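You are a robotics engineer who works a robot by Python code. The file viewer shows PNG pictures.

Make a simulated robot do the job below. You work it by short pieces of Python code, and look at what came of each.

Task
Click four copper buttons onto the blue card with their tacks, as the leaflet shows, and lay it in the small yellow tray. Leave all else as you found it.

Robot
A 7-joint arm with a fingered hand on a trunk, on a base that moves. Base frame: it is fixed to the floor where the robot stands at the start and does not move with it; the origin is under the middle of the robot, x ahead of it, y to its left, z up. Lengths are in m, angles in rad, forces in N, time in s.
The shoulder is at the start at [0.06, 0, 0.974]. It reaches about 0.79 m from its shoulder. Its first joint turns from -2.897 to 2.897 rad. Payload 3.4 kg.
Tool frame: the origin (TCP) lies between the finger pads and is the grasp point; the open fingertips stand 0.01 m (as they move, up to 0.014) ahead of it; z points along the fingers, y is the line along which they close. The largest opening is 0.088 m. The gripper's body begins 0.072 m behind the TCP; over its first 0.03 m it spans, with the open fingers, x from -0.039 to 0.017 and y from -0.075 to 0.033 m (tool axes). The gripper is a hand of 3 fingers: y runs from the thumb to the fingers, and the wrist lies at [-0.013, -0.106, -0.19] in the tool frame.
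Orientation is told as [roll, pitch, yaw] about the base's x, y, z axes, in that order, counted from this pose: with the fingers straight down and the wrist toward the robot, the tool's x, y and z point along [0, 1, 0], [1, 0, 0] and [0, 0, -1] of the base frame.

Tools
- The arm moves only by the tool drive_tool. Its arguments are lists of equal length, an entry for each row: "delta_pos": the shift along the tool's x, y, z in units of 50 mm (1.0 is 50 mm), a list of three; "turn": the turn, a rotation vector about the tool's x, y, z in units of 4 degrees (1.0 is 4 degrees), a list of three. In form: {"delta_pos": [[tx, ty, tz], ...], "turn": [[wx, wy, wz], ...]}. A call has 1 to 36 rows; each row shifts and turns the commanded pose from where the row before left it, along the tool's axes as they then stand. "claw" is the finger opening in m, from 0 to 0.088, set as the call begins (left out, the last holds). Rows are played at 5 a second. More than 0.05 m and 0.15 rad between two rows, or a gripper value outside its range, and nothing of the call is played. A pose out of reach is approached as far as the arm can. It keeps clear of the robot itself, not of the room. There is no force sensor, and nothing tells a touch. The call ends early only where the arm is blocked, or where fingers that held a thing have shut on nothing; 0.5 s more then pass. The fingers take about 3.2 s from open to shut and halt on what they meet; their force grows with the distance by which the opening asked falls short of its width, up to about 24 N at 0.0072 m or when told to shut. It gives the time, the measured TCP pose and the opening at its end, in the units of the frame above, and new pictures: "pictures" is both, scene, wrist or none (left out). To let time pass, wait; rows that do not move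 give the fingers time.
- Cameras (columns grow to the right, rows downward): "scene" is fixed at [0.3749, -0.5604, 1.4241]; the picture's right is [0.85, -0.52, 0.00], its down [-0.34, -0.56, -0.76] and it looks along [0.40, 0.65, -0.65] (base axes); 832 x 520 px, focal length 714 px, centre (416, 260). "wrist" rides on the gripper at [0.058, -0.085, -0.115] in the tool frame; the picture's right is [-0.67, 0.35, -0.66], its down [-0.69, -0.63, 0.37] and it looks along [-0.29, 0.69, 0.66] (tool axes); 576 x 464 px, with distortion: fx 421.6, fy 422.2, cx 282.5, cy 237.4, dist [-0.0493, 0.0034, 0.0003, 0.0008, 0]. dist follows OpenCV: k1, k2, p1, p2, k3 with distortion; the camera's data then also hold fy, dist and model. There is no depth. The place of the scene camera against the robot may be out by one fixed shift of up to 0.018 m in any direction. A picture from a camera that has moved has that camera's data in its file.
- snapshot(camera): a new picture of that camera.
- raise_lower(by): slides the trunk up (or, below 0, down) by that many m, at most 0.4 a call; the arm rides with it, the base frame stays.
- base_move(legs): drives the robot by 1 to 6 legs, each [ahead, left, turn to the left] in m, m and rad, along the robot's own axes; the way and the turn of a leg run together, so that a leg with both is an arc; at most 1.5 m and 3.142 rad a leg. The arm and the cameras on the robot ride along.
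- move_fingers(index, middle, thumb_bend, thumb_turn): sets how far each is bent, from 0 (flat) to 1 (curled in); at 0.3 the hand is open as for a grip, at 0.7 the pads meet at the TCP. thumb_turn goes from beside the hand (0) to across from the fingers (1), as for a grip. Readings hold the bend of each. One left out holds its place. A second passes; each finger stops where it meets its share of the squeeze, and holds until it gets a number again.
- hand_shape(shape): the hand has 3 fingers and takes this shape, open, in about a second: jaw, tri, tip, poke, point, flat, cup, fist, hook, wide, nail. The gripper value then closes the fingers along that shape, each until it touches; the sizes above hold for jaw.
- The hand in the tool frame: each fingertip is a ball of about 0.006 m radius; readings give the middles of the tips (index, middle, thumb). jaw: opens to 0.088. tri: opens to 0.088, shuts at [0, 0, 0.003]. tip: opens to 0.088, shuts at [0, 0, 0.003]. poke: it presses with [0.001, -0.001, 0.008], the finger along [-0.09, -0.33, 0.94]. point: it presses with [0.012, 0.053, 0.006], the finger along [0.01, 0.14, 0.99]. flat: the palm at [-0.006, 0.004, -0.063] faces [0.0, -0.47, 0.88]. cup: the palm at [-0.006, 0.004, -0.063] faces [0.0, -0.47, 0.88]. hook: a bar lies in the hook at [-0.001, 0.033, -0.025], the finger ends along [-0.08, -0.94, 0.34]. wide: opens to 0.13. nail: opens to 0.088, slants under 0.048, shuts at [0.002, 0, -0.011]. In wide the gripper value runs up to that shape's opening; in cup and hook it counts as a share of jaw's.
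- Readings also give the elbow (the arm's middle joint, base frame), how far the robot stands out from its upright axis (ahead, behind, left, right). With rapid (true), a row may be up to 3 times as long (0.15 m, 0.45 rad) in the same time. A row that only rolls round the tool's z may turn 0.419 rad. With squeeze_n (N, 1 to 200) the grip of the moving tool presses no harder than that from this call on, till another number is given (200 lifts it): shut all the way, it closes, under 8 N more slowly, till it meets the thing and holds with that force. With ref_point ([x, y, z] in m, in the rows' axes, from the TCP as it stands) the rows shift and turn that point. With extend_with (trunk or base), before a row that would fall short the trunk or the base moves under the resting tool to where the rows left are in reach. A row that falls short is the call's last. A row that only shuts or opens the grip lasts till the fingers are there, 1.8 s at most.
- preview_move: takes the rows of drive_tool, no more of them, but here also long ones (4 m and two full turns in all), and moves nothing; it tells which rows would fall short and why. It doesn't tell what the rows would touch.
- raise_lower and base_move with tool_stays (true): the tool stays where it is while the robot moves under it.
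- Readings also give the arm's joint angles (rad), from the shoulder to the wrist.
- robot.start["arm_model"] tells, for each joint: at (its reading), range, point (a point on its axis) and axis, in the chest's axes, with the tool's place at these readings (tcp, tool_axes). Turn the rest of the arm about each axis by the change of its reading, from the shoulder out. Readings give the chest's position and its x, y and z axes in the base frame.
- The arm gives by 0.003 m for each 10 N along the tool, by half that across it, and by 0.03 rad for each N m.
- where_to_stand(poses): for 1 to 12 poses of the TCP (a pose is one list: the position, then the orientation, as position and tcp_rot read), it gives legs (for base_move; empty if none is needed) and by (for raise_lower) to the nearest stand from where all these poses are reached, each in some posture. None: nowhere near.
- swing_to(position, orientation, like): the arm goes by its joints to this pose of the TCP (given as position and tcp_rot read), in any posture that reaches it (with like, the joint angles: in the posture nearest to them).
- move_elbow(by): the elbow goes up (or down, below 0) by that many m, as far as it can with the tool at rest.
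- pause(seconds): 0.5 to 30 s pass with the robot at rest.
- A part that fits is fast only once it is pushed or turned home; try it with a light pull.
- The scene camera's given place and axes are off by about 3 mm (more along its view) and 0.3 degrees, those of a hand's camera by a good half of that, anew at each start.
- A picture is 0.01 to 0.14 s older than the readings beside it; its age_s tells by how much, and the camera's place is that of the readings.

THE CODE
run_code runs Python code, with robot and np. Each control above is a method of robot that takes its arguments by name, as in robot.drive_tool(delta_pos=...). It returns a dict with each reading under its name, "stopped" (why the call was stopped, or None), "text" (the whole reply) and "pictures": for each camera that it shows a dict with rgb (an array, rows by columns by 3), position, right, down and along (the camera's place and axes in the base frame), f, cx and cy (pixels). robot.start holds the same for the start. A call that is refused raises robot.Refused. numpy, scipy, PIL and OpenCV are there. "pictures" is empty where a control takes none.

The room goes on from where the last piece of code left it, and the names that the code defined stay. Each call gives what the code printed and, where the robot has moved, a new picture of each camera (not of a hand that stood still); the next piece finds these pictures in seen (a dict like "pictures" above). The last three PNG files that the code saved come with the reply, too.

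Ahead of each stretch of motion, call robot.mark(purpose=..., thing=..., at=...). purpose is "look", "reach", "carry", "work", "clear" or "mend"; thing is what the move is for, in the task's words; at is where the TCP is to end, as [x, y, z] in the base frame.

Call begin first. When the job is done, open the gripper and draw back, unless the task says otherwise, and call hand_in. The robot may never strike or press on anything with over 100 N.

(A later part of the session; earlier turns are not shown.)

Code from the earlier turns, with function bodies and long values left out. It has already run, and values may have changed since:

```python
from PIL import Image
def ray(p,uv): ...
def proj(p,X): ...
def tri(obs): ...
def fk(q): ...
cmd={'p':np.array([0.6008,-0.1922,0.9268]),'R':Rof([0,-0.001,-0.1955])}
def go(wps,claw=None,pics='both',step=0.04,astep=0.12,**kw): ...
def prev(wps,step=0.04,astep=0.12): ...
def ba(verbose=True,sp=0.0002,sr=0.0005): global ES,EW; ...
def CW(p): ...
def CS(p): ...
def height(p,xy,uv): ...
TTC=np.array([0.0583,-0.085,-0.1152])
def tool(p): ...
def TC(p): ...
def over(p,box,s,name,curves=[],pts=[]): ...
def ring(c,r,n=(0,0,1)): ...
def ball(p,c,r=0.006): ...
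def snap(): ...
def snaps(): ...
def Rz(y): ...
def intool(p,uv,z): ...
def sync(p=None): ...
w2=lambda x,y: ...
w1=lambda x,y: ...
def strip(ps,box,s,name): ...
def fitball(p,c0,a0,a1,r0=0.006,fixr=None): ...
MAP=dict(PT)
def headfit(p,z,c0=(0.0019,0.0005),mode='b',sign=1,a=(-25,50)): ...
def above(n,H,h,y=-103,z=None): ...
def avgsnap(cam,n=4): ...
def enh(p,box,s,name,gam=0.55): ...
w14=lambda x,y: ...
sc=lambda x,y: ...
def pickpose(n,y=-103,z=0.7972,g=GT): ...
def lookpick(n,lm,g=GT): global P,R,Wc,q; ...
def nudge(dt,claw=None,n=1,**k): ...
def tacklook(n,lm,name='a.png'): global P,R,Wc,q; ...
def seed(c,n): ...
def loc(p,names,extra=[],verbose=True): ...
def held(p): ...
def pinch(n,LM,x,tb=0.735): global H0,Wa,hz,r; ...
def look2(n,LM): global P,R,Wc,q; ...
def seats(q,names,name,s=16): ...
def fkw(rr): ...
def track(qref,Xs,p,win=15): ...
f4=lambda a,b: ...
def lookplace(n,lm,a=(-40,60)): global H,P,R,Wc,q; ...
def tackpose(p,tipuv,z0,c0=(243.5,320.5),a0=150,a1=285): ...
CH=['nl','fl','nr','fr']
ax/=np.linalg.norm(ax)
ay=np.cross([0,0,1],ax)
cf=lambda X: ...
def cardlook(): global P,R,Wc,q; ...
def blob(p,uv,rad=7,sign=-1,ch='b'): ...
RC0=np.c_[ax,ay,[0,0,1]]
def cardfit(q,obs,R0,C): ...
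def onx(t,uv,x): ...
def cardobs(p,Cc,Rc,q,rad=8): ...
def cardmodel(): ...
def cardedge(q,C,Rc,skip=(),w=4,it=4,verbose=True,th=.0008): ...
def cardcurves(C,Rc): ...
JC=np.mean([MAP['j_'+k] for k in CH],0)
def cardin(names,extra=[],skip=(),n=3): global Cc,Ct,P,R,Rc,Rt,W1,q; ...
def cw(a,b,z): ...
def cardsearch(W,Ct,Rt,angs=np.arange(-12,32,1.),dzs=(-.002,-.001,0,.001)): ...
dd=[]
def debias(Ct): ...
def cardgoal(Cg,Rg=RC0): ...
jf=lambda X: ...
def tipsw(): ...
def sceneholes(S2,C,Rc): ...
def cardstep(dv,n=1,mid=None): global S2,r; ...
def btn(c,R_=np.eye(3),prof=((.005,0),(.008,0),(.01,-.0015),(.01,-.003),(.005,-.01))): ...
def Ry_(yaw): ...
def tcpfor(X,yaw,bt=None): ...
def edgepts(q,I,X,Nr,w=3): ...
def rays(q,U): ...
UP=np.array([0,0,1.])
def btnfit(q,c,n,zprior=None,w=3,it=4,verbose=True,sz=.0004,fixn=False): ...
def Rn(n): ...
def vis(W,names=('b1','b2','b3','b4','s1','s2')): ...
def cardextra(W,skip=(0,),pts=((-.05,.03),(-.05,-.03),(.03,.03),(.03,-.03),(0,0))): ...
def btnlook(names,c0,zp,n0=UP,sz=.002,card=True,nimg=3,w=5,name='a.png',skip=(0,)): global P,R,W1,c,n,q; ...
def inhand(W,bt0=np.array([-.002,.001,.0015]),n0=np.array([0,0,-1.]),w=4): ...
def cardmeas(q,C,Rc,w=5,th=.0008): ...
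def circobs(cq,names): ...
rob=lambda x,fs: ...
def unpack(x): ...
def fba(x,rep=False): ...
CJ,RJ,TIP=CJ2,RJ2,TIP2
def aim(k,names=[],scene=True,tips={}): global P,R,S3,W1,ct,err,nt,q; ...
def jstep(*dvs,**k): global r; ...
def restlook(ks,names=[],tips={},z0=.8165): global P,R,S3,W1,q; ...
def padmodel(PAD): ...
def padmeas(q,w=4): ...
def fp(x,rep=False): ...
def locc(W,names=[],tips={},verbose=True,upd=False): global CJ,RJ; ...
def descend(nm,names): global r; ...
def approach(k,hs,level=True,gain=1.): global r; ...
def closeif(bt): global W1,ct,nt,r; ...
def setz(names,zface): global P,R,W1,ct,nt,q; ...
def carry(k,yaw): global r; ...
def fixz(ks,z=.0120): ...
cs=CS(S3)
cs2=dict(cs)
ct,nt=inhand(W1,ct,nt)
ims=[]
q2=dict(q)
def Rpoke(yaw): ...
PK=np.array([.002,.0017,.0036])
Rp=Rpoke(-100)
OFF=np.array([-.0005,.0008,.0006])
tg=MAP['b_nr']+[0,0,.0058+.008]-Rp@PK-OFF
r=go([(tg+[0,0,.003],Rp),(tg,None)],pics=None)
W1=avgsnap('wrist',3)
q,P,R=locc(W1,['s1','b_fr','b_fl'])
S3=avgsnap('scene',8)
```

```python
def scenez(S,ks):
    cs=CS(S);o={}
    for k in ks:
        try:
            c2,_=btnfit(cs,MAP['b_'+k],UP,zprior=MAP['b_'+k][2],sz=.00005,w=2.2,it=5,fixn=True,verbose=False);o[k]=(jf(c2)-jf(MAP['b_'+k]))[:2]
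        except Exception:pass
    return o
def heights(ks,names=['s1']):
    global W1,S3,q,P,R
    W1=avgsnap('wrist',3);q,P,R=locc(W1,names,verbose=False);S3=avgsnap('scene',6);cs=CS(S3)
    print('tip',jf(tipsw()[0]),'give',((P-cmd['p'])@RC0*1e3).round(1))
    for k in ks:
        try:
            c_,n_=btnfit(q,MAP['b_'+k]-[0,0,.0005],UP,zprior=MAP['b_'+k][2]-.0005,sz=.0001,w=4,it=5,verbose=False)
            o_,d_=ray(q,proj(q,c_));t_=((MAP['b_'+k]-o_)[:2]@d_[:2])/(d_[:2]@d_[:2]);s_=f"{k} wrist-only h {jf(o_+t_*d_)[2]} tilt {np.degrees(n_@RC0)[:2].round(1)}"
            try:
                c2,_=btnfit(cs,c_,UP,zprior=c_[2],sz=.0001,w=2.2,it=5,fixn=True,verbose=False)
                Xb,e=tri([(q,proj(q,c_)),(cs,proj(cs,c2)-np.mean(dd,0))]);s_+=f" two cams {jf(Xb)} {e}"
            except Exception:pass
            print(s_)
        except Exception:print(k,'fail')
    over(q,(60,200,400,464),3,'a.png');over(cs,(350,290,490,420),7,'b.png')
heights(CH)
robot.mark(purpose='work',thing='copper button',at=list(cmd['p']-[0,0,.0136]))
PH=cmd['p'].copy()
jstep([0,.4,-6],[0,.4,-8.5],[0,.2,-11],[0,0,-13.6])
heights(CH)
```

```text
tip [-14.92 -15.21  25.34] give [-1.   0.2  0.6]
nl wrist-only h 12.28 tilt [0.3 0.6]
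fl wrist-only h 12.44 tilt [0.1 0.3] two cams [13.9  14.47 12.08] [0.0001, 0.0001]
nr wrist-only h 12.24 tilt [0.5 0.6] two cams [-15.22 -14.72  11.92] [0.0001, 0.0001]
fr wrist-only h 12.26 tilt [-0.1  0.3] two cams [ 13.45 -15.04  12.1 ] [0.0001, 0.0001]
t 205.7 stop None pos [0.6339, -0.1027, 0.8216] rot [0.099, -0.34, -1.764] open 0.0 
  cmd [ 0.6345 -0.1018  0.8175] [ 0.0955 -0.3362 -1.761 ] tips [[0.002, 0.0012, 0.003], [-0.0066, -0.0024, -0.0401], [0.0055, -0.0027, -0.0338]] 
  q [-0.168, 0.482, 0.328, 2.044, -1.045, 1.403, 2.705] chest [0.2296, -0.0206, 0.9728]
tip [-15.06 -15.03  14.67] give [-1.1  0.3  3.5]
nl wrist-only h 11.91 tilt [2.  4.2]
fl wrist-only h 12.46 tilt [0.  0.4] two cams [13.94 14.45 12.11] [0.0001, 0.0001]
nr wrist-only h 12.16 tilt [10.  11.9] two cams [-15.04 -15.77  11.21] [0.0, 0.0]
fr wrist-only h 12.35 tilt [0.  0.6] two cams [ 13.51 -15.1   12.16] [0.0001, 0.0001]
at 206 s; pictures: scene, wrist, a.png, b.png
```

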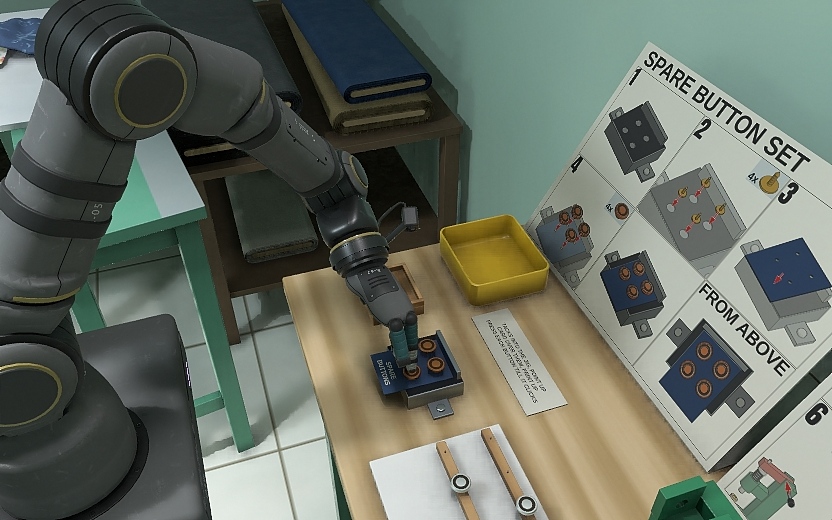

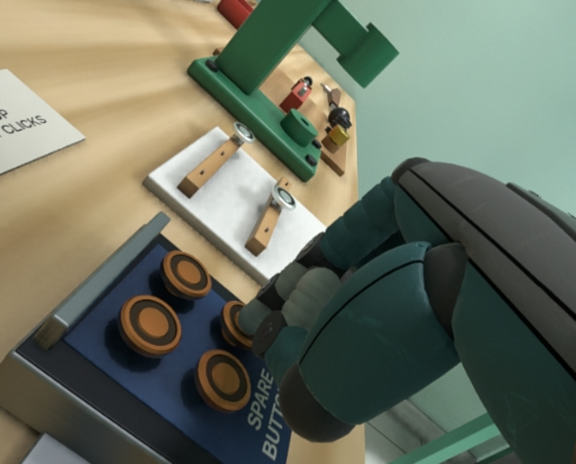

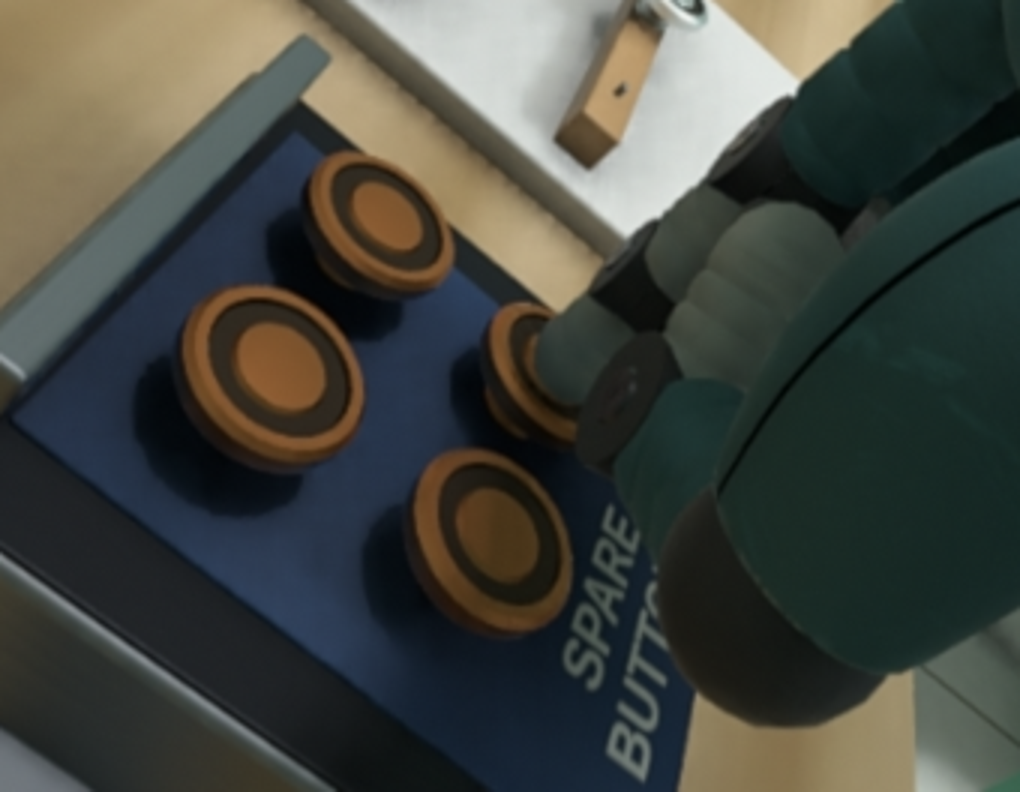

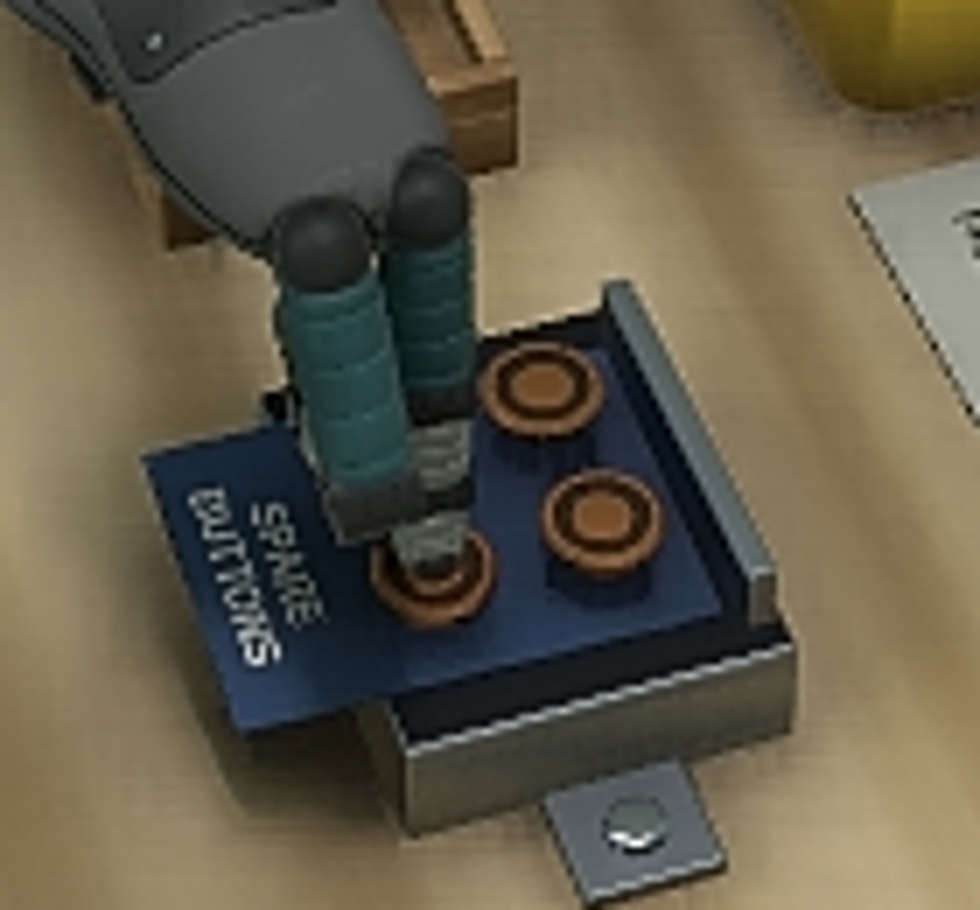

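```python
jstep([0,.1,-2],[0,.2,-4.2])
heights(['nr','fr'])
over(q,(200,280,280,360),12,'a.png')
```

```text
t 206.5 stop None pos [0.6335, -0.102, 0.8204] rot [0.103, -0.342, -1.766] open 0.0 
  cmd [ 0.6346 -0.1017  0.8133] [ 0.0955 -0.3362 -1.761 ] tips [[0.0015, 0.0017, 0.003], [-0.0066, -0.0024, -0.0401], [0.0055, -0.0027, -0.0338]] 
  q [-0.171, 0.487, 0.328, 2.044, -1.047, 1.405, 2.714] chest [0.2292, -0.0205, 0.9729]
tip [-15.68 -14.87  14.18] give [-1.3  0.8  7.1]
nr wrist-only h 11.84 tilt [4.2 5.4] two cams [-14.96 -15.93  10.81] [0.0002, 0.0002]
fr wrist-only h 12.27 tilt [0.3 0.5] two cams [ 13.51 -15.06  12.12] [0.0001, 0.0001]
at 206 s; pictures: scene, wrist, b.png, a.png
```

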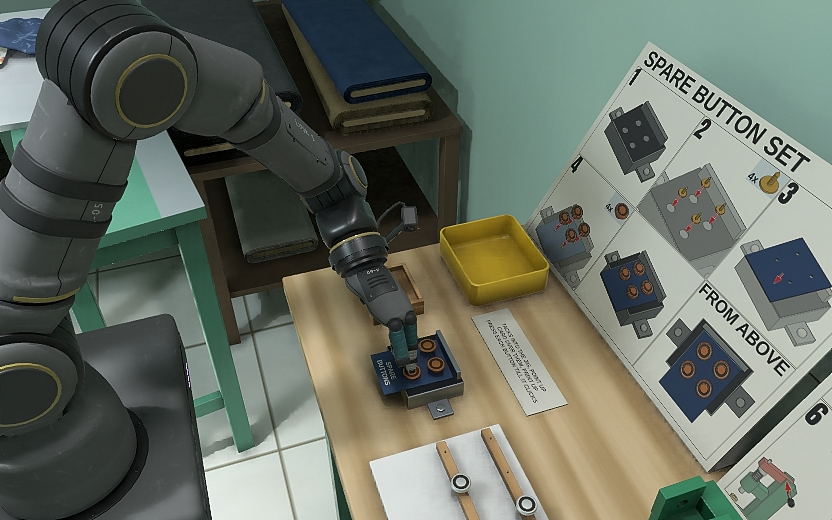

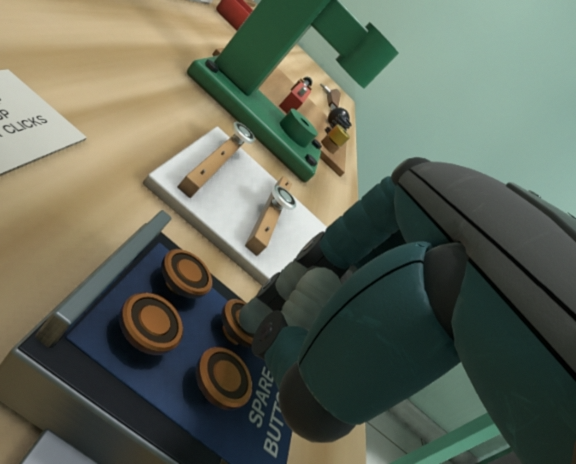

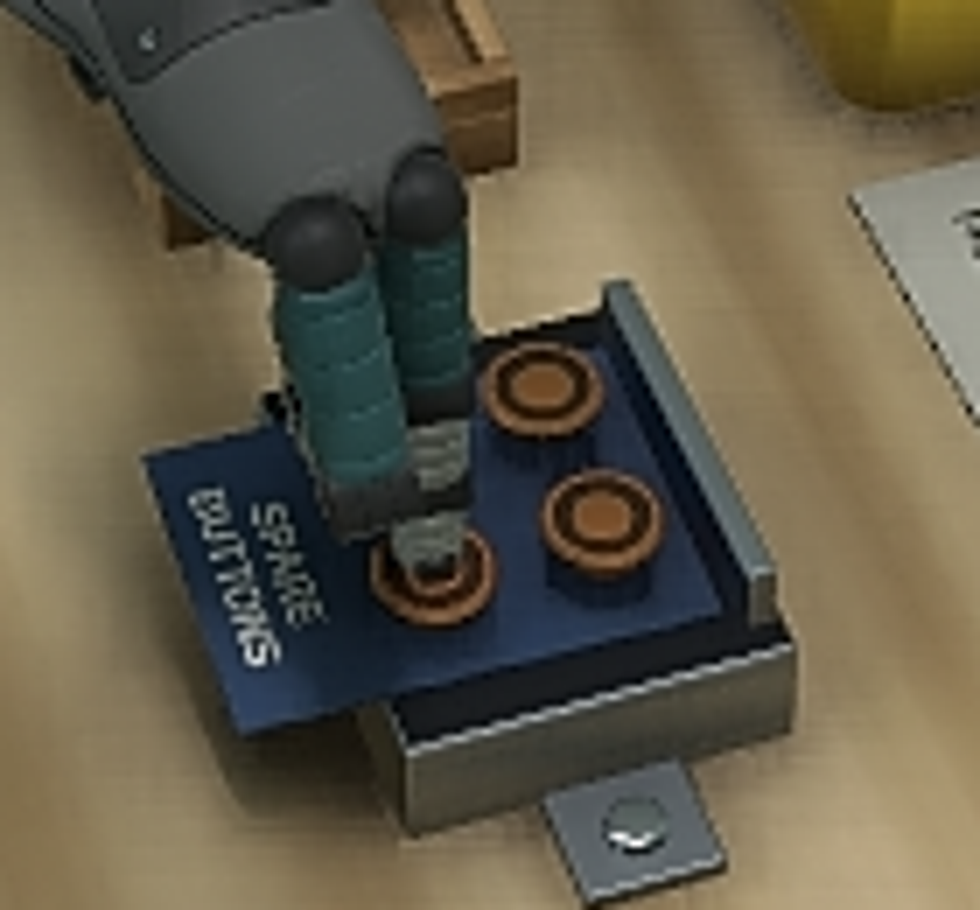

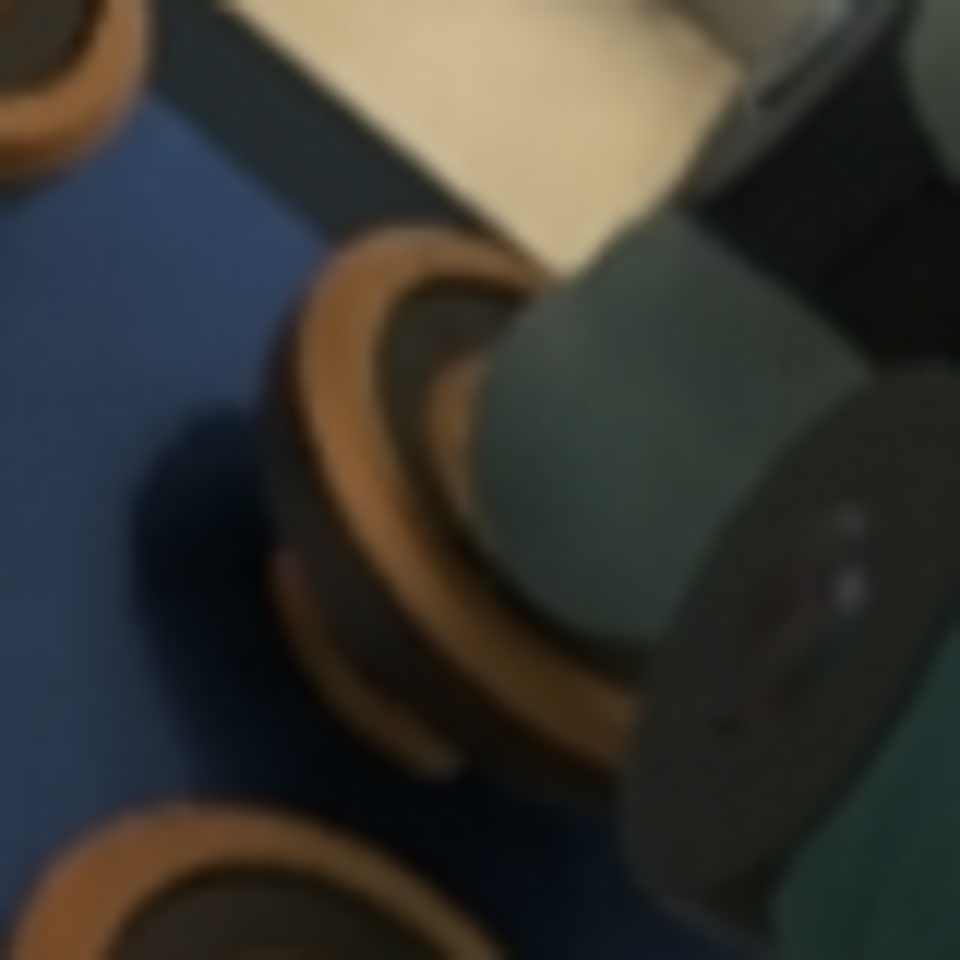

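```python
r=go([(PH-[0,0,.009],None),(PH-[0,0,.001],None)],pics=None)
heights(CH)
over(q,(90,250,280,440),5.5,'a.png')
```

```text
t 207.3 stop None pos [0.633, -0.102, 0.8303] rot [0.098, -0.337, -1.764] open 0.0 
  cmd [ 0.6345 -0.1018  0.8301] [ 0.0955 -0.3362 -1.761 ] tips [[0.0018, -0.0005, 0.0019], [-0.0066, -0.0024, -0.0401], [0.0055, -0.0027, -0.0338]] 
  q [-0.166, 0.45, 0.33, 2.047, -1.031, 1.412, 2.679] chest [0.2298, -0.0207, 0.9726]
tip [-15.33 -13.17  24.07] give [-1.1  0.2 -0.1]
nl wrist-only h 12.38 tilt [0.2 0.7]
fl wrist-only h 12.48 tilt [0.1 0.4] two cams [13.91 14.45 12.1 ] [0.0001, 0.0001]
nr wrist-only h 10.78 tilt [ 0.3 -0.1] two cams [-14.74 -14.38  10.85] [0.0001, 0.0001]
fr wrist-only h 12.33 tilt [0.2 0.4] two cams [ 13.48 -15.09  12.14] [0.0001, 0.0001]
at 207 s; pictures: scene, wrist, b.png, a.png
```

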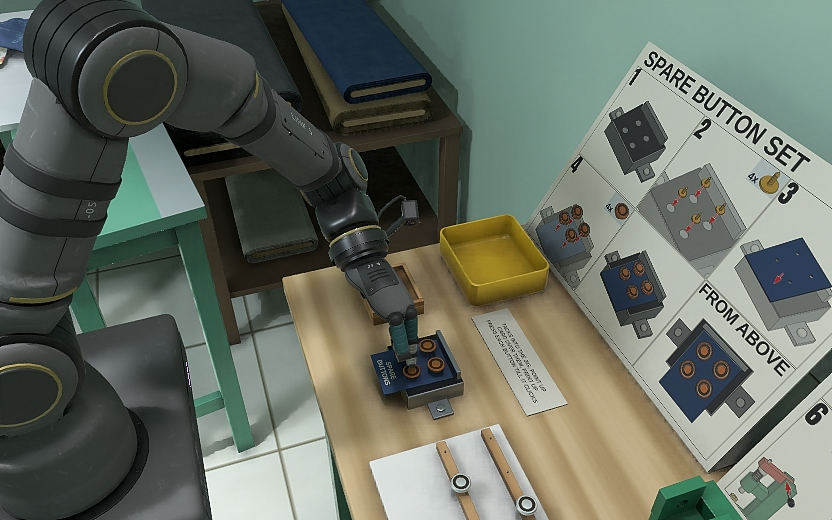

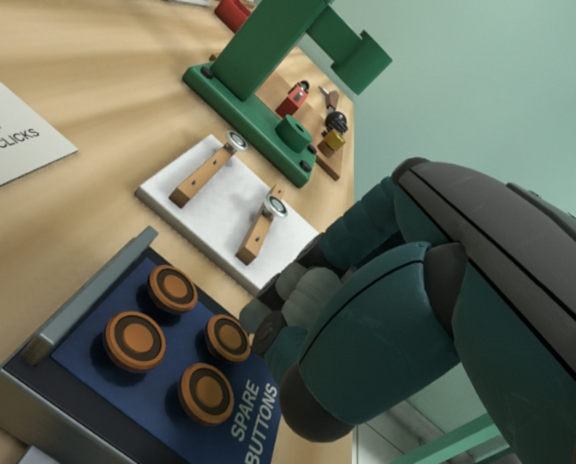

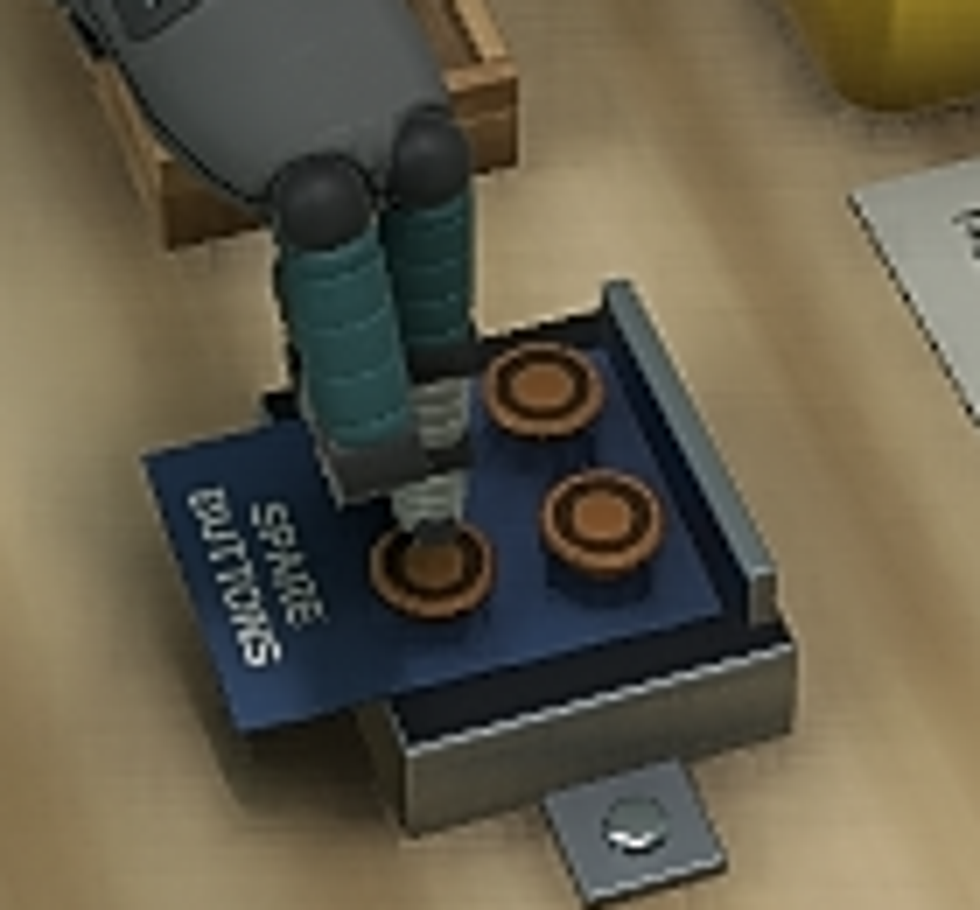

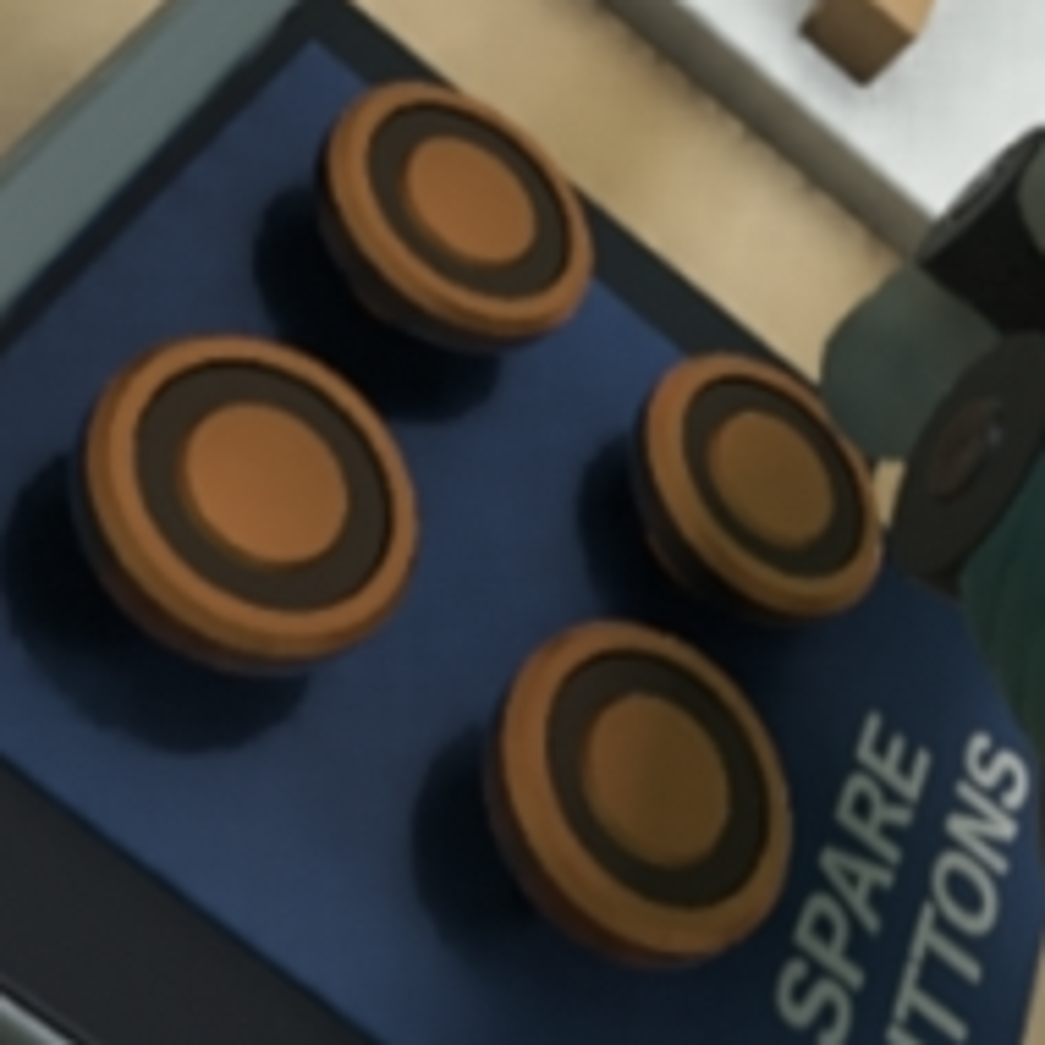

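```python
def press(k,depth=17.8):
    global r
    v=np.r_[((MAP['b_'+k]+TIP[k])/2-MAP['b_nr'])[:2],0]+RC0@np.array([0,.0005,0]);h=PH+v
    robot.mark(purpose='work',thing='copper button',at=list(h-[0,0,depth*1e-3]))
    zs=[-5.5,-8.5,-12,-15,-depth,-depth,-depth,-9,-1]
    r=go([((h+cmd['p'])/2,None),(h-[0,0,.001],None)]+[(h+[0,0,z*1e-3]+(.0004*ay if z>-9 else 0),None) for z in zs],pics=None)
press('fr')
heights(['fr','fl','nr'])
```

```text
t 209.9 stop None pos [0.6623, -0.1081, 0.8299] rot [0.093, -0.337, -1.756] open 0.0 
  cmd [ 0.6629 -0.1073  0.8301] [ 0.0955 -0.3362 -1.761 ] tips [[0.0015, 0.0009, 0.0023], [-0.0066, -0.0024, -0.0401], [0.0055, -0.0027, -0.0338]] 
  q [-0.171, 0.524, 0.3, 1.925, -1.056, 1.422, 2.62] chest [0.2299, -0.0207, 0.9726]
tip [ 13.69 -13.53  23.56] give [-0.7  0.6 -0.7]
fr wrist-only h 10.75 tilt [-0.   0.1] two cams [ 13.6  -14.88  10.79] [0.0001, 0.0001]
fl wrist-only h 12.25 tilt [0.2 0.7]
nr fail
at 210 s; pictures: scene, wrist, a.png, b.png
```

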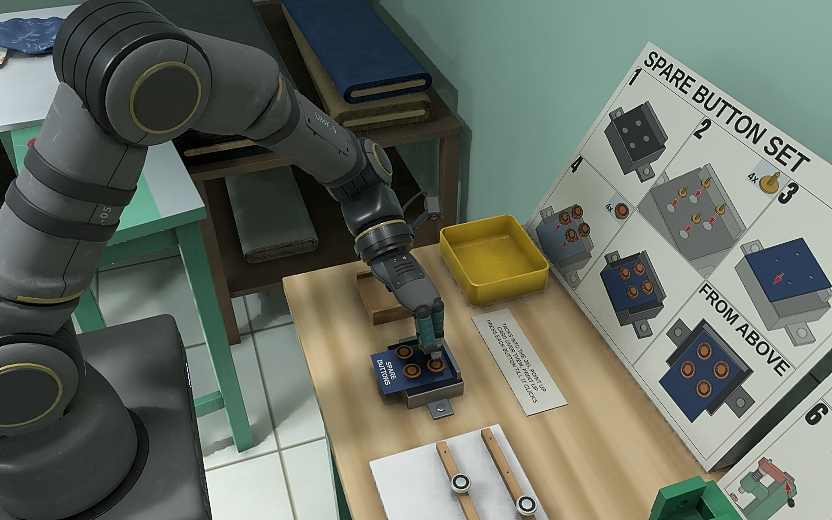

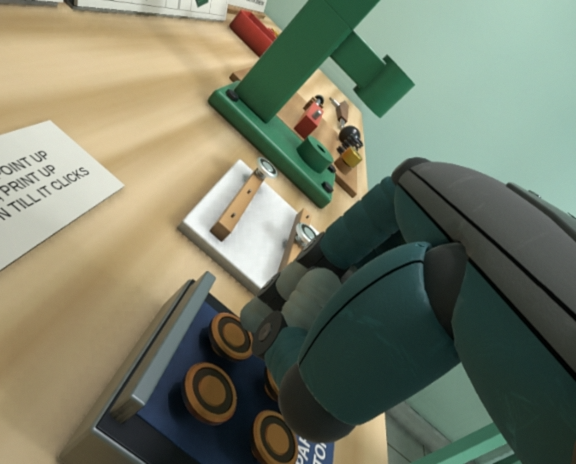

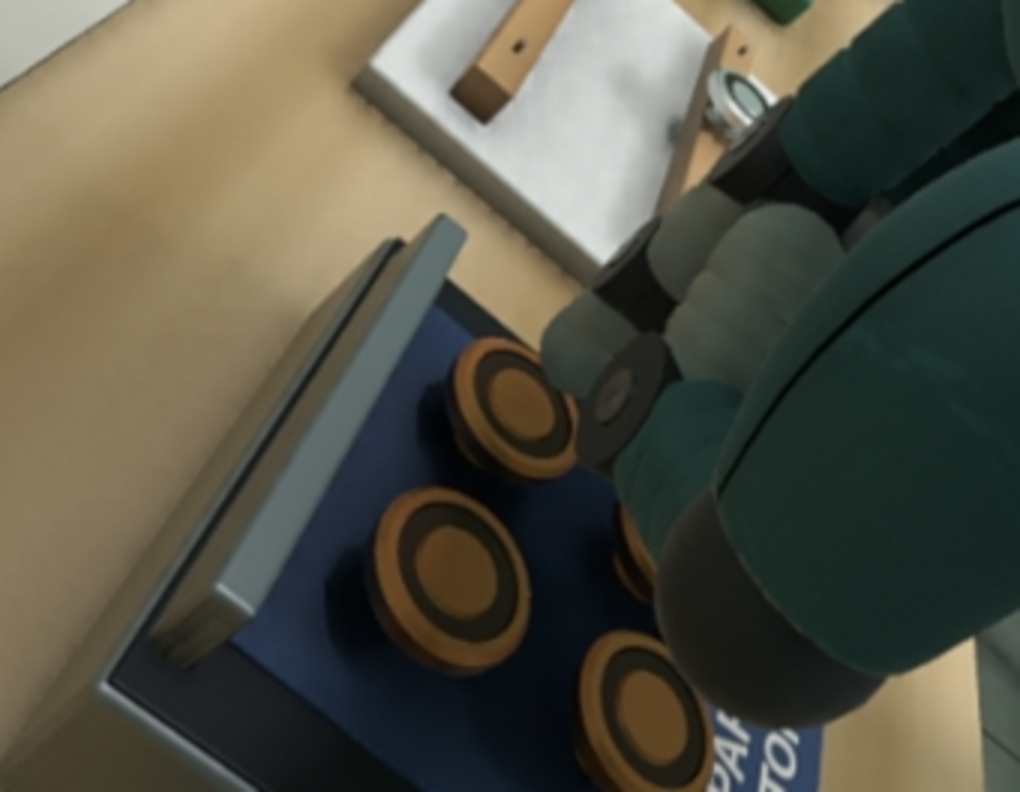

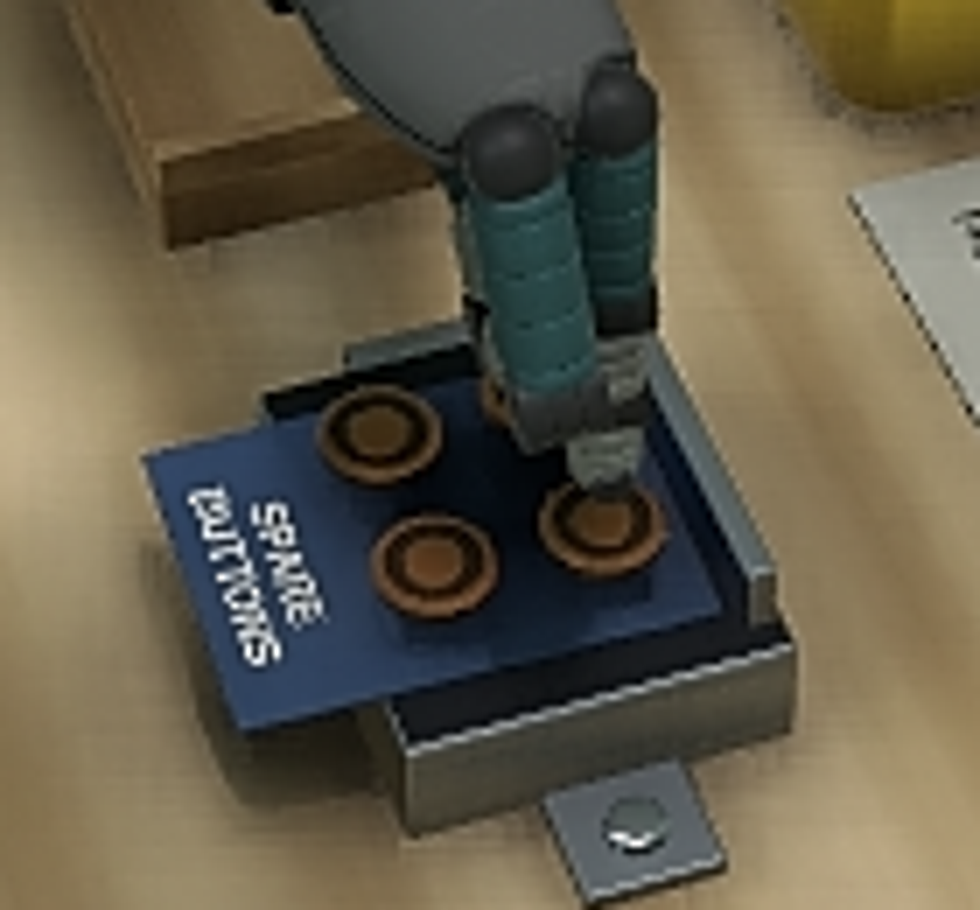

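```python
press('fl')
heights(['fl','fr'],['s2'])
if r['stopped'] is None:
    press('nl')
    heights(CH)
```

```text
t 212.5 stop None pos [0.6679, -0.0784, 0.8292] rot [0.093, -0.339, -1.756] open 0.0 
  cmd [ 0.6693 -0.0789  0.8301] [ 0.0955 -0.3362 -1.761 ] tips [[0.0016, 0.0002, 0.0021], [-0.0066, -0.0024, -0.0401], [0.0055, -0.0027, -0.0338]] 
  q [-0.202, 0.567, 0.347, 1.862, -1.033, 1.492, 2.641] chest [0.2287, -0.0215, 0.9731]
tip [13.61 16.64 24.22] give [-1.  1.  0.]
fl wrist-only h 11.36 tilt [-0.1 -0.3] two cams [14.09 14.05 10.86] [0.0001, 0.0001]
fr wrist-only h 10.99 tilt [0.6 0.4] two cams [ 13.78 -14.87  11.05] [0.0001, 0.0001]
t 215.1 stop None pos [0.6384, -0.0723, 0.8297] rot [0.093, -0.337, -1.756] open 0.0 
  cmd [ 0.6415 -0.0731  0.8301] [ 0.0955 -0.3362 -1.761 ] tips [[0.0016, 0.0002, 0.0021], [-0.0066, -0.0024, -0.0401], [0.0055, -0.0027, -0.0338]] 
  q [-0.218, 0.492, 0.356, 1.986, -0.998, 1.471, 2.693] chest [0.2286, -0.0215, 0.9731]
tip [-16.38  16.11  24.41] give [-2.7  0.7  0.2]
nl wrist-only h 11.76 tilt [0.4 0. ] two cams [-14.84  13.26  10.86] [0.0001, 0.0001]
fl wrist-only h 11.45 tilt [-0.2 -0.2] two cams [14.2  14.12 10.92] [0.0, 0.0]
nr wrist-only h 10.86 tilt [0.4 0.4] two cams [-14.63 -14.32  10.95] [0.0, 0.0]
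fr wrist-only h 11.02 tilt [-0.2  0.4] two cams [ 13.77 -14.84  11.05] [0.0, 0.0]
at 215 s; pictures: scene, wrist, a.png, b.png
```

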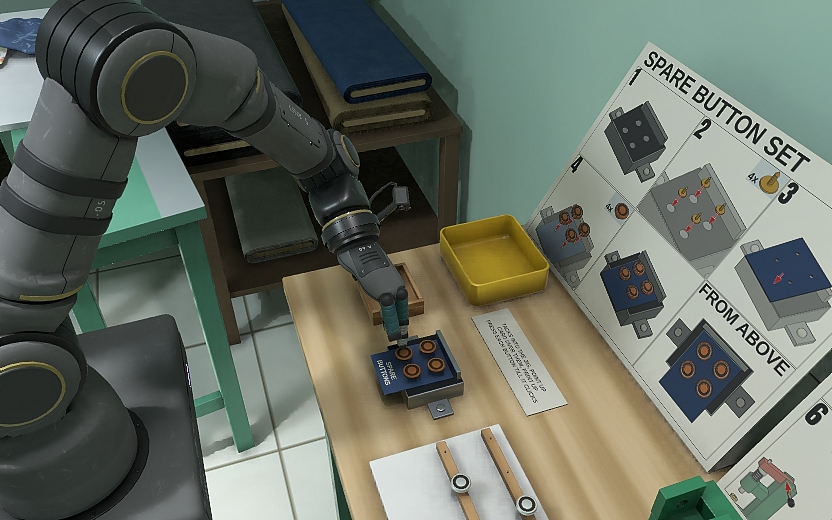

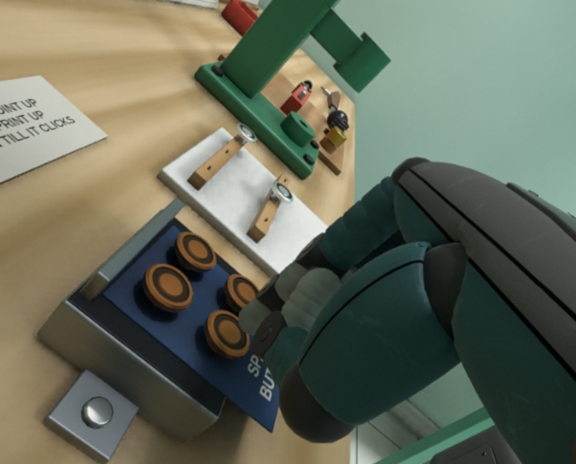

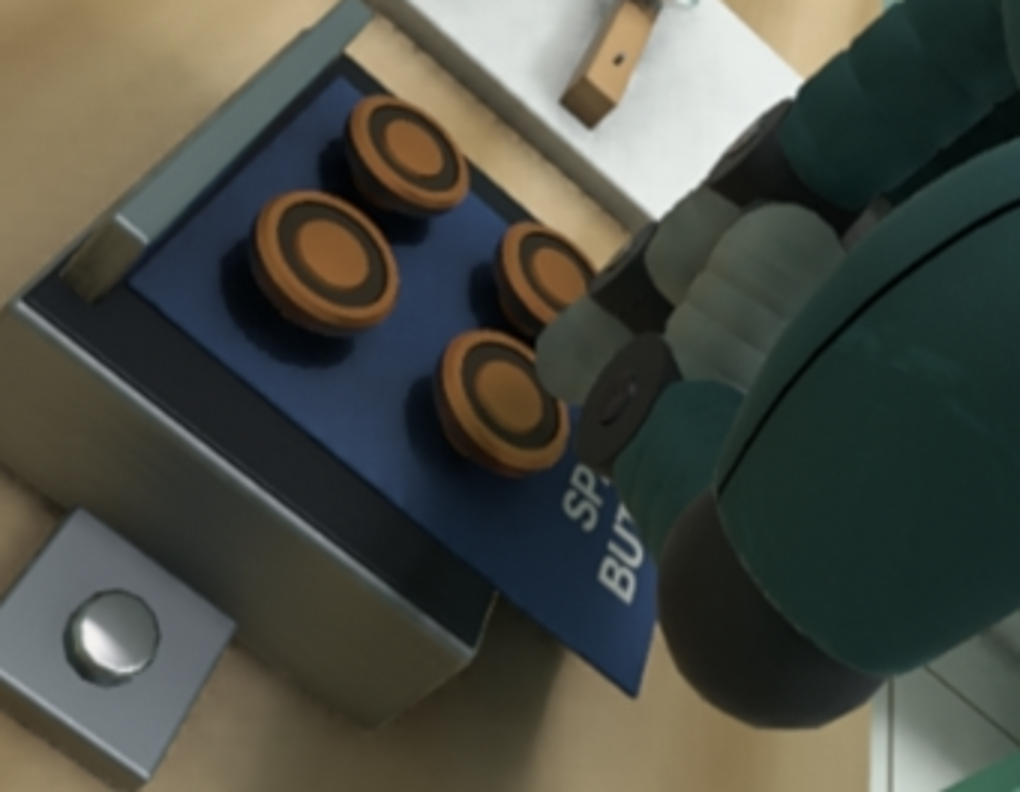

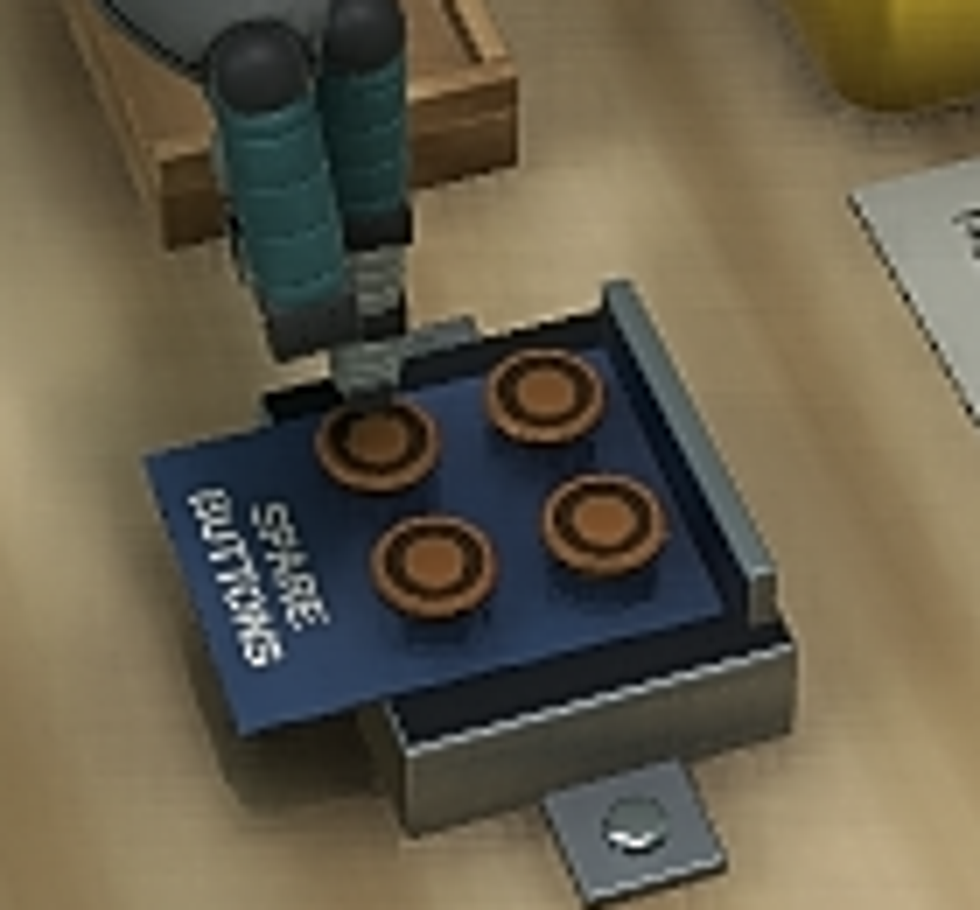

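```python
BF={'nl':(-14.84,13.26),'fl':(14.2,14.12),'nr':(-14.63,-14.32),'fr':(13.77,-14.84)}
for k,v in BF.items():MAP['b_'+k]=JC+RC0@np.r_[v,10.9]*1e-3
tp=P+R@np.array([.0023,.0014,.004]);print(jf(tp))
dv=np.r_[(MAP['b_nl']-tp)[:2],0]+.0005*ay;h=cmd['p']+dv*.8;h[2]=PH[2]
robot.mark(purpose='work',thing='copper button',at=list(h-[0,0,.022]))
r=go([(h+[0,0,z*1e-3],None) for z in (-6,-9.5,-14,-18,-22,-22)],pics=None)
heights(['nl','fl'])
Image.open('a.png').save('c.png')
r=go([(h+[0,0,z*1e-3],None) for z in (-10,0)],pics=None)
heights(CH)
```

```text
[-16.09  15.42  23.93]
t 216.8 stop None pos [0.6415, -0.0731, 0.8209] rot [0.105, -0.348, -1.759] open 0.0 
  cmd [ 0.6422 -0.0746  0.8091] [ 0.0955 -0.3362 -1.761 ] tips [[0.0016, 0.0009, 0.0034], [-0.0066, -0.0024, -0.0401], [0.0055, -0.0027, -0.0338]] 
  q [-0.234, 0.532, 0.344, 1.976, -1.018, 1.466, 2.73] chest [0.228, -0.0197, 0.9738]
tip [-14.64  15.58  13.38] give [-2.1  2.6 11.1]
nl wrist-only h 10.02 tilt [-9.  1.] two cams [-14.71  12.95   9.84] [0.0002, 0.0002]
fl wrist-only h 10.85 tilt [0.2 0.2] two cams [14.24 14.18 10.87] [0.0001, 0.0001]
t 217.7 stop None pos [0.6413, -0.0739, 0.8326] rot [0.094, -0.336, -1.756] open 0.0 
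  cmd [ 0.6422 -0.0746  0.8311] [ 0.0955 -0.3362 -1.761 ] tips [[0.0018, 0.0003, 0.0021], [-0.0072, -0.0028, -0.0388], [0.0055, -0.0027, -0.0338]] 
  q [-0.223, 0.489, 0.347, 1.979, -0.997, 1.471, 2.683] chest [0.2291, -0.0219, 0.973]
tip [-14.34  15.13  26.52] give [-1.8  1.1  1.2]
nl wrist-only h 10.29 tilt [0.5 0.7] two cams [-14.6   13.98  10.91] [0.0, 0.0]
fl wrist-only h 10.95 tilt [0.2 0.3] two cams [14.23 14.13 10.96] [0.0, 0.0]
nr wrist-only h 11.0 tilt [0.4 0.6] two cams [-14.61 -14.31  11.01] [0.0, 0.0]
fr wrist-only h 11.05 tilt [0.4 0.8] two cams [ 13.77 -14.85  11.03] [0.0001, 0.0001]
at 218 s; pictures: scene, wrist, c.png, a.png, b.png
```

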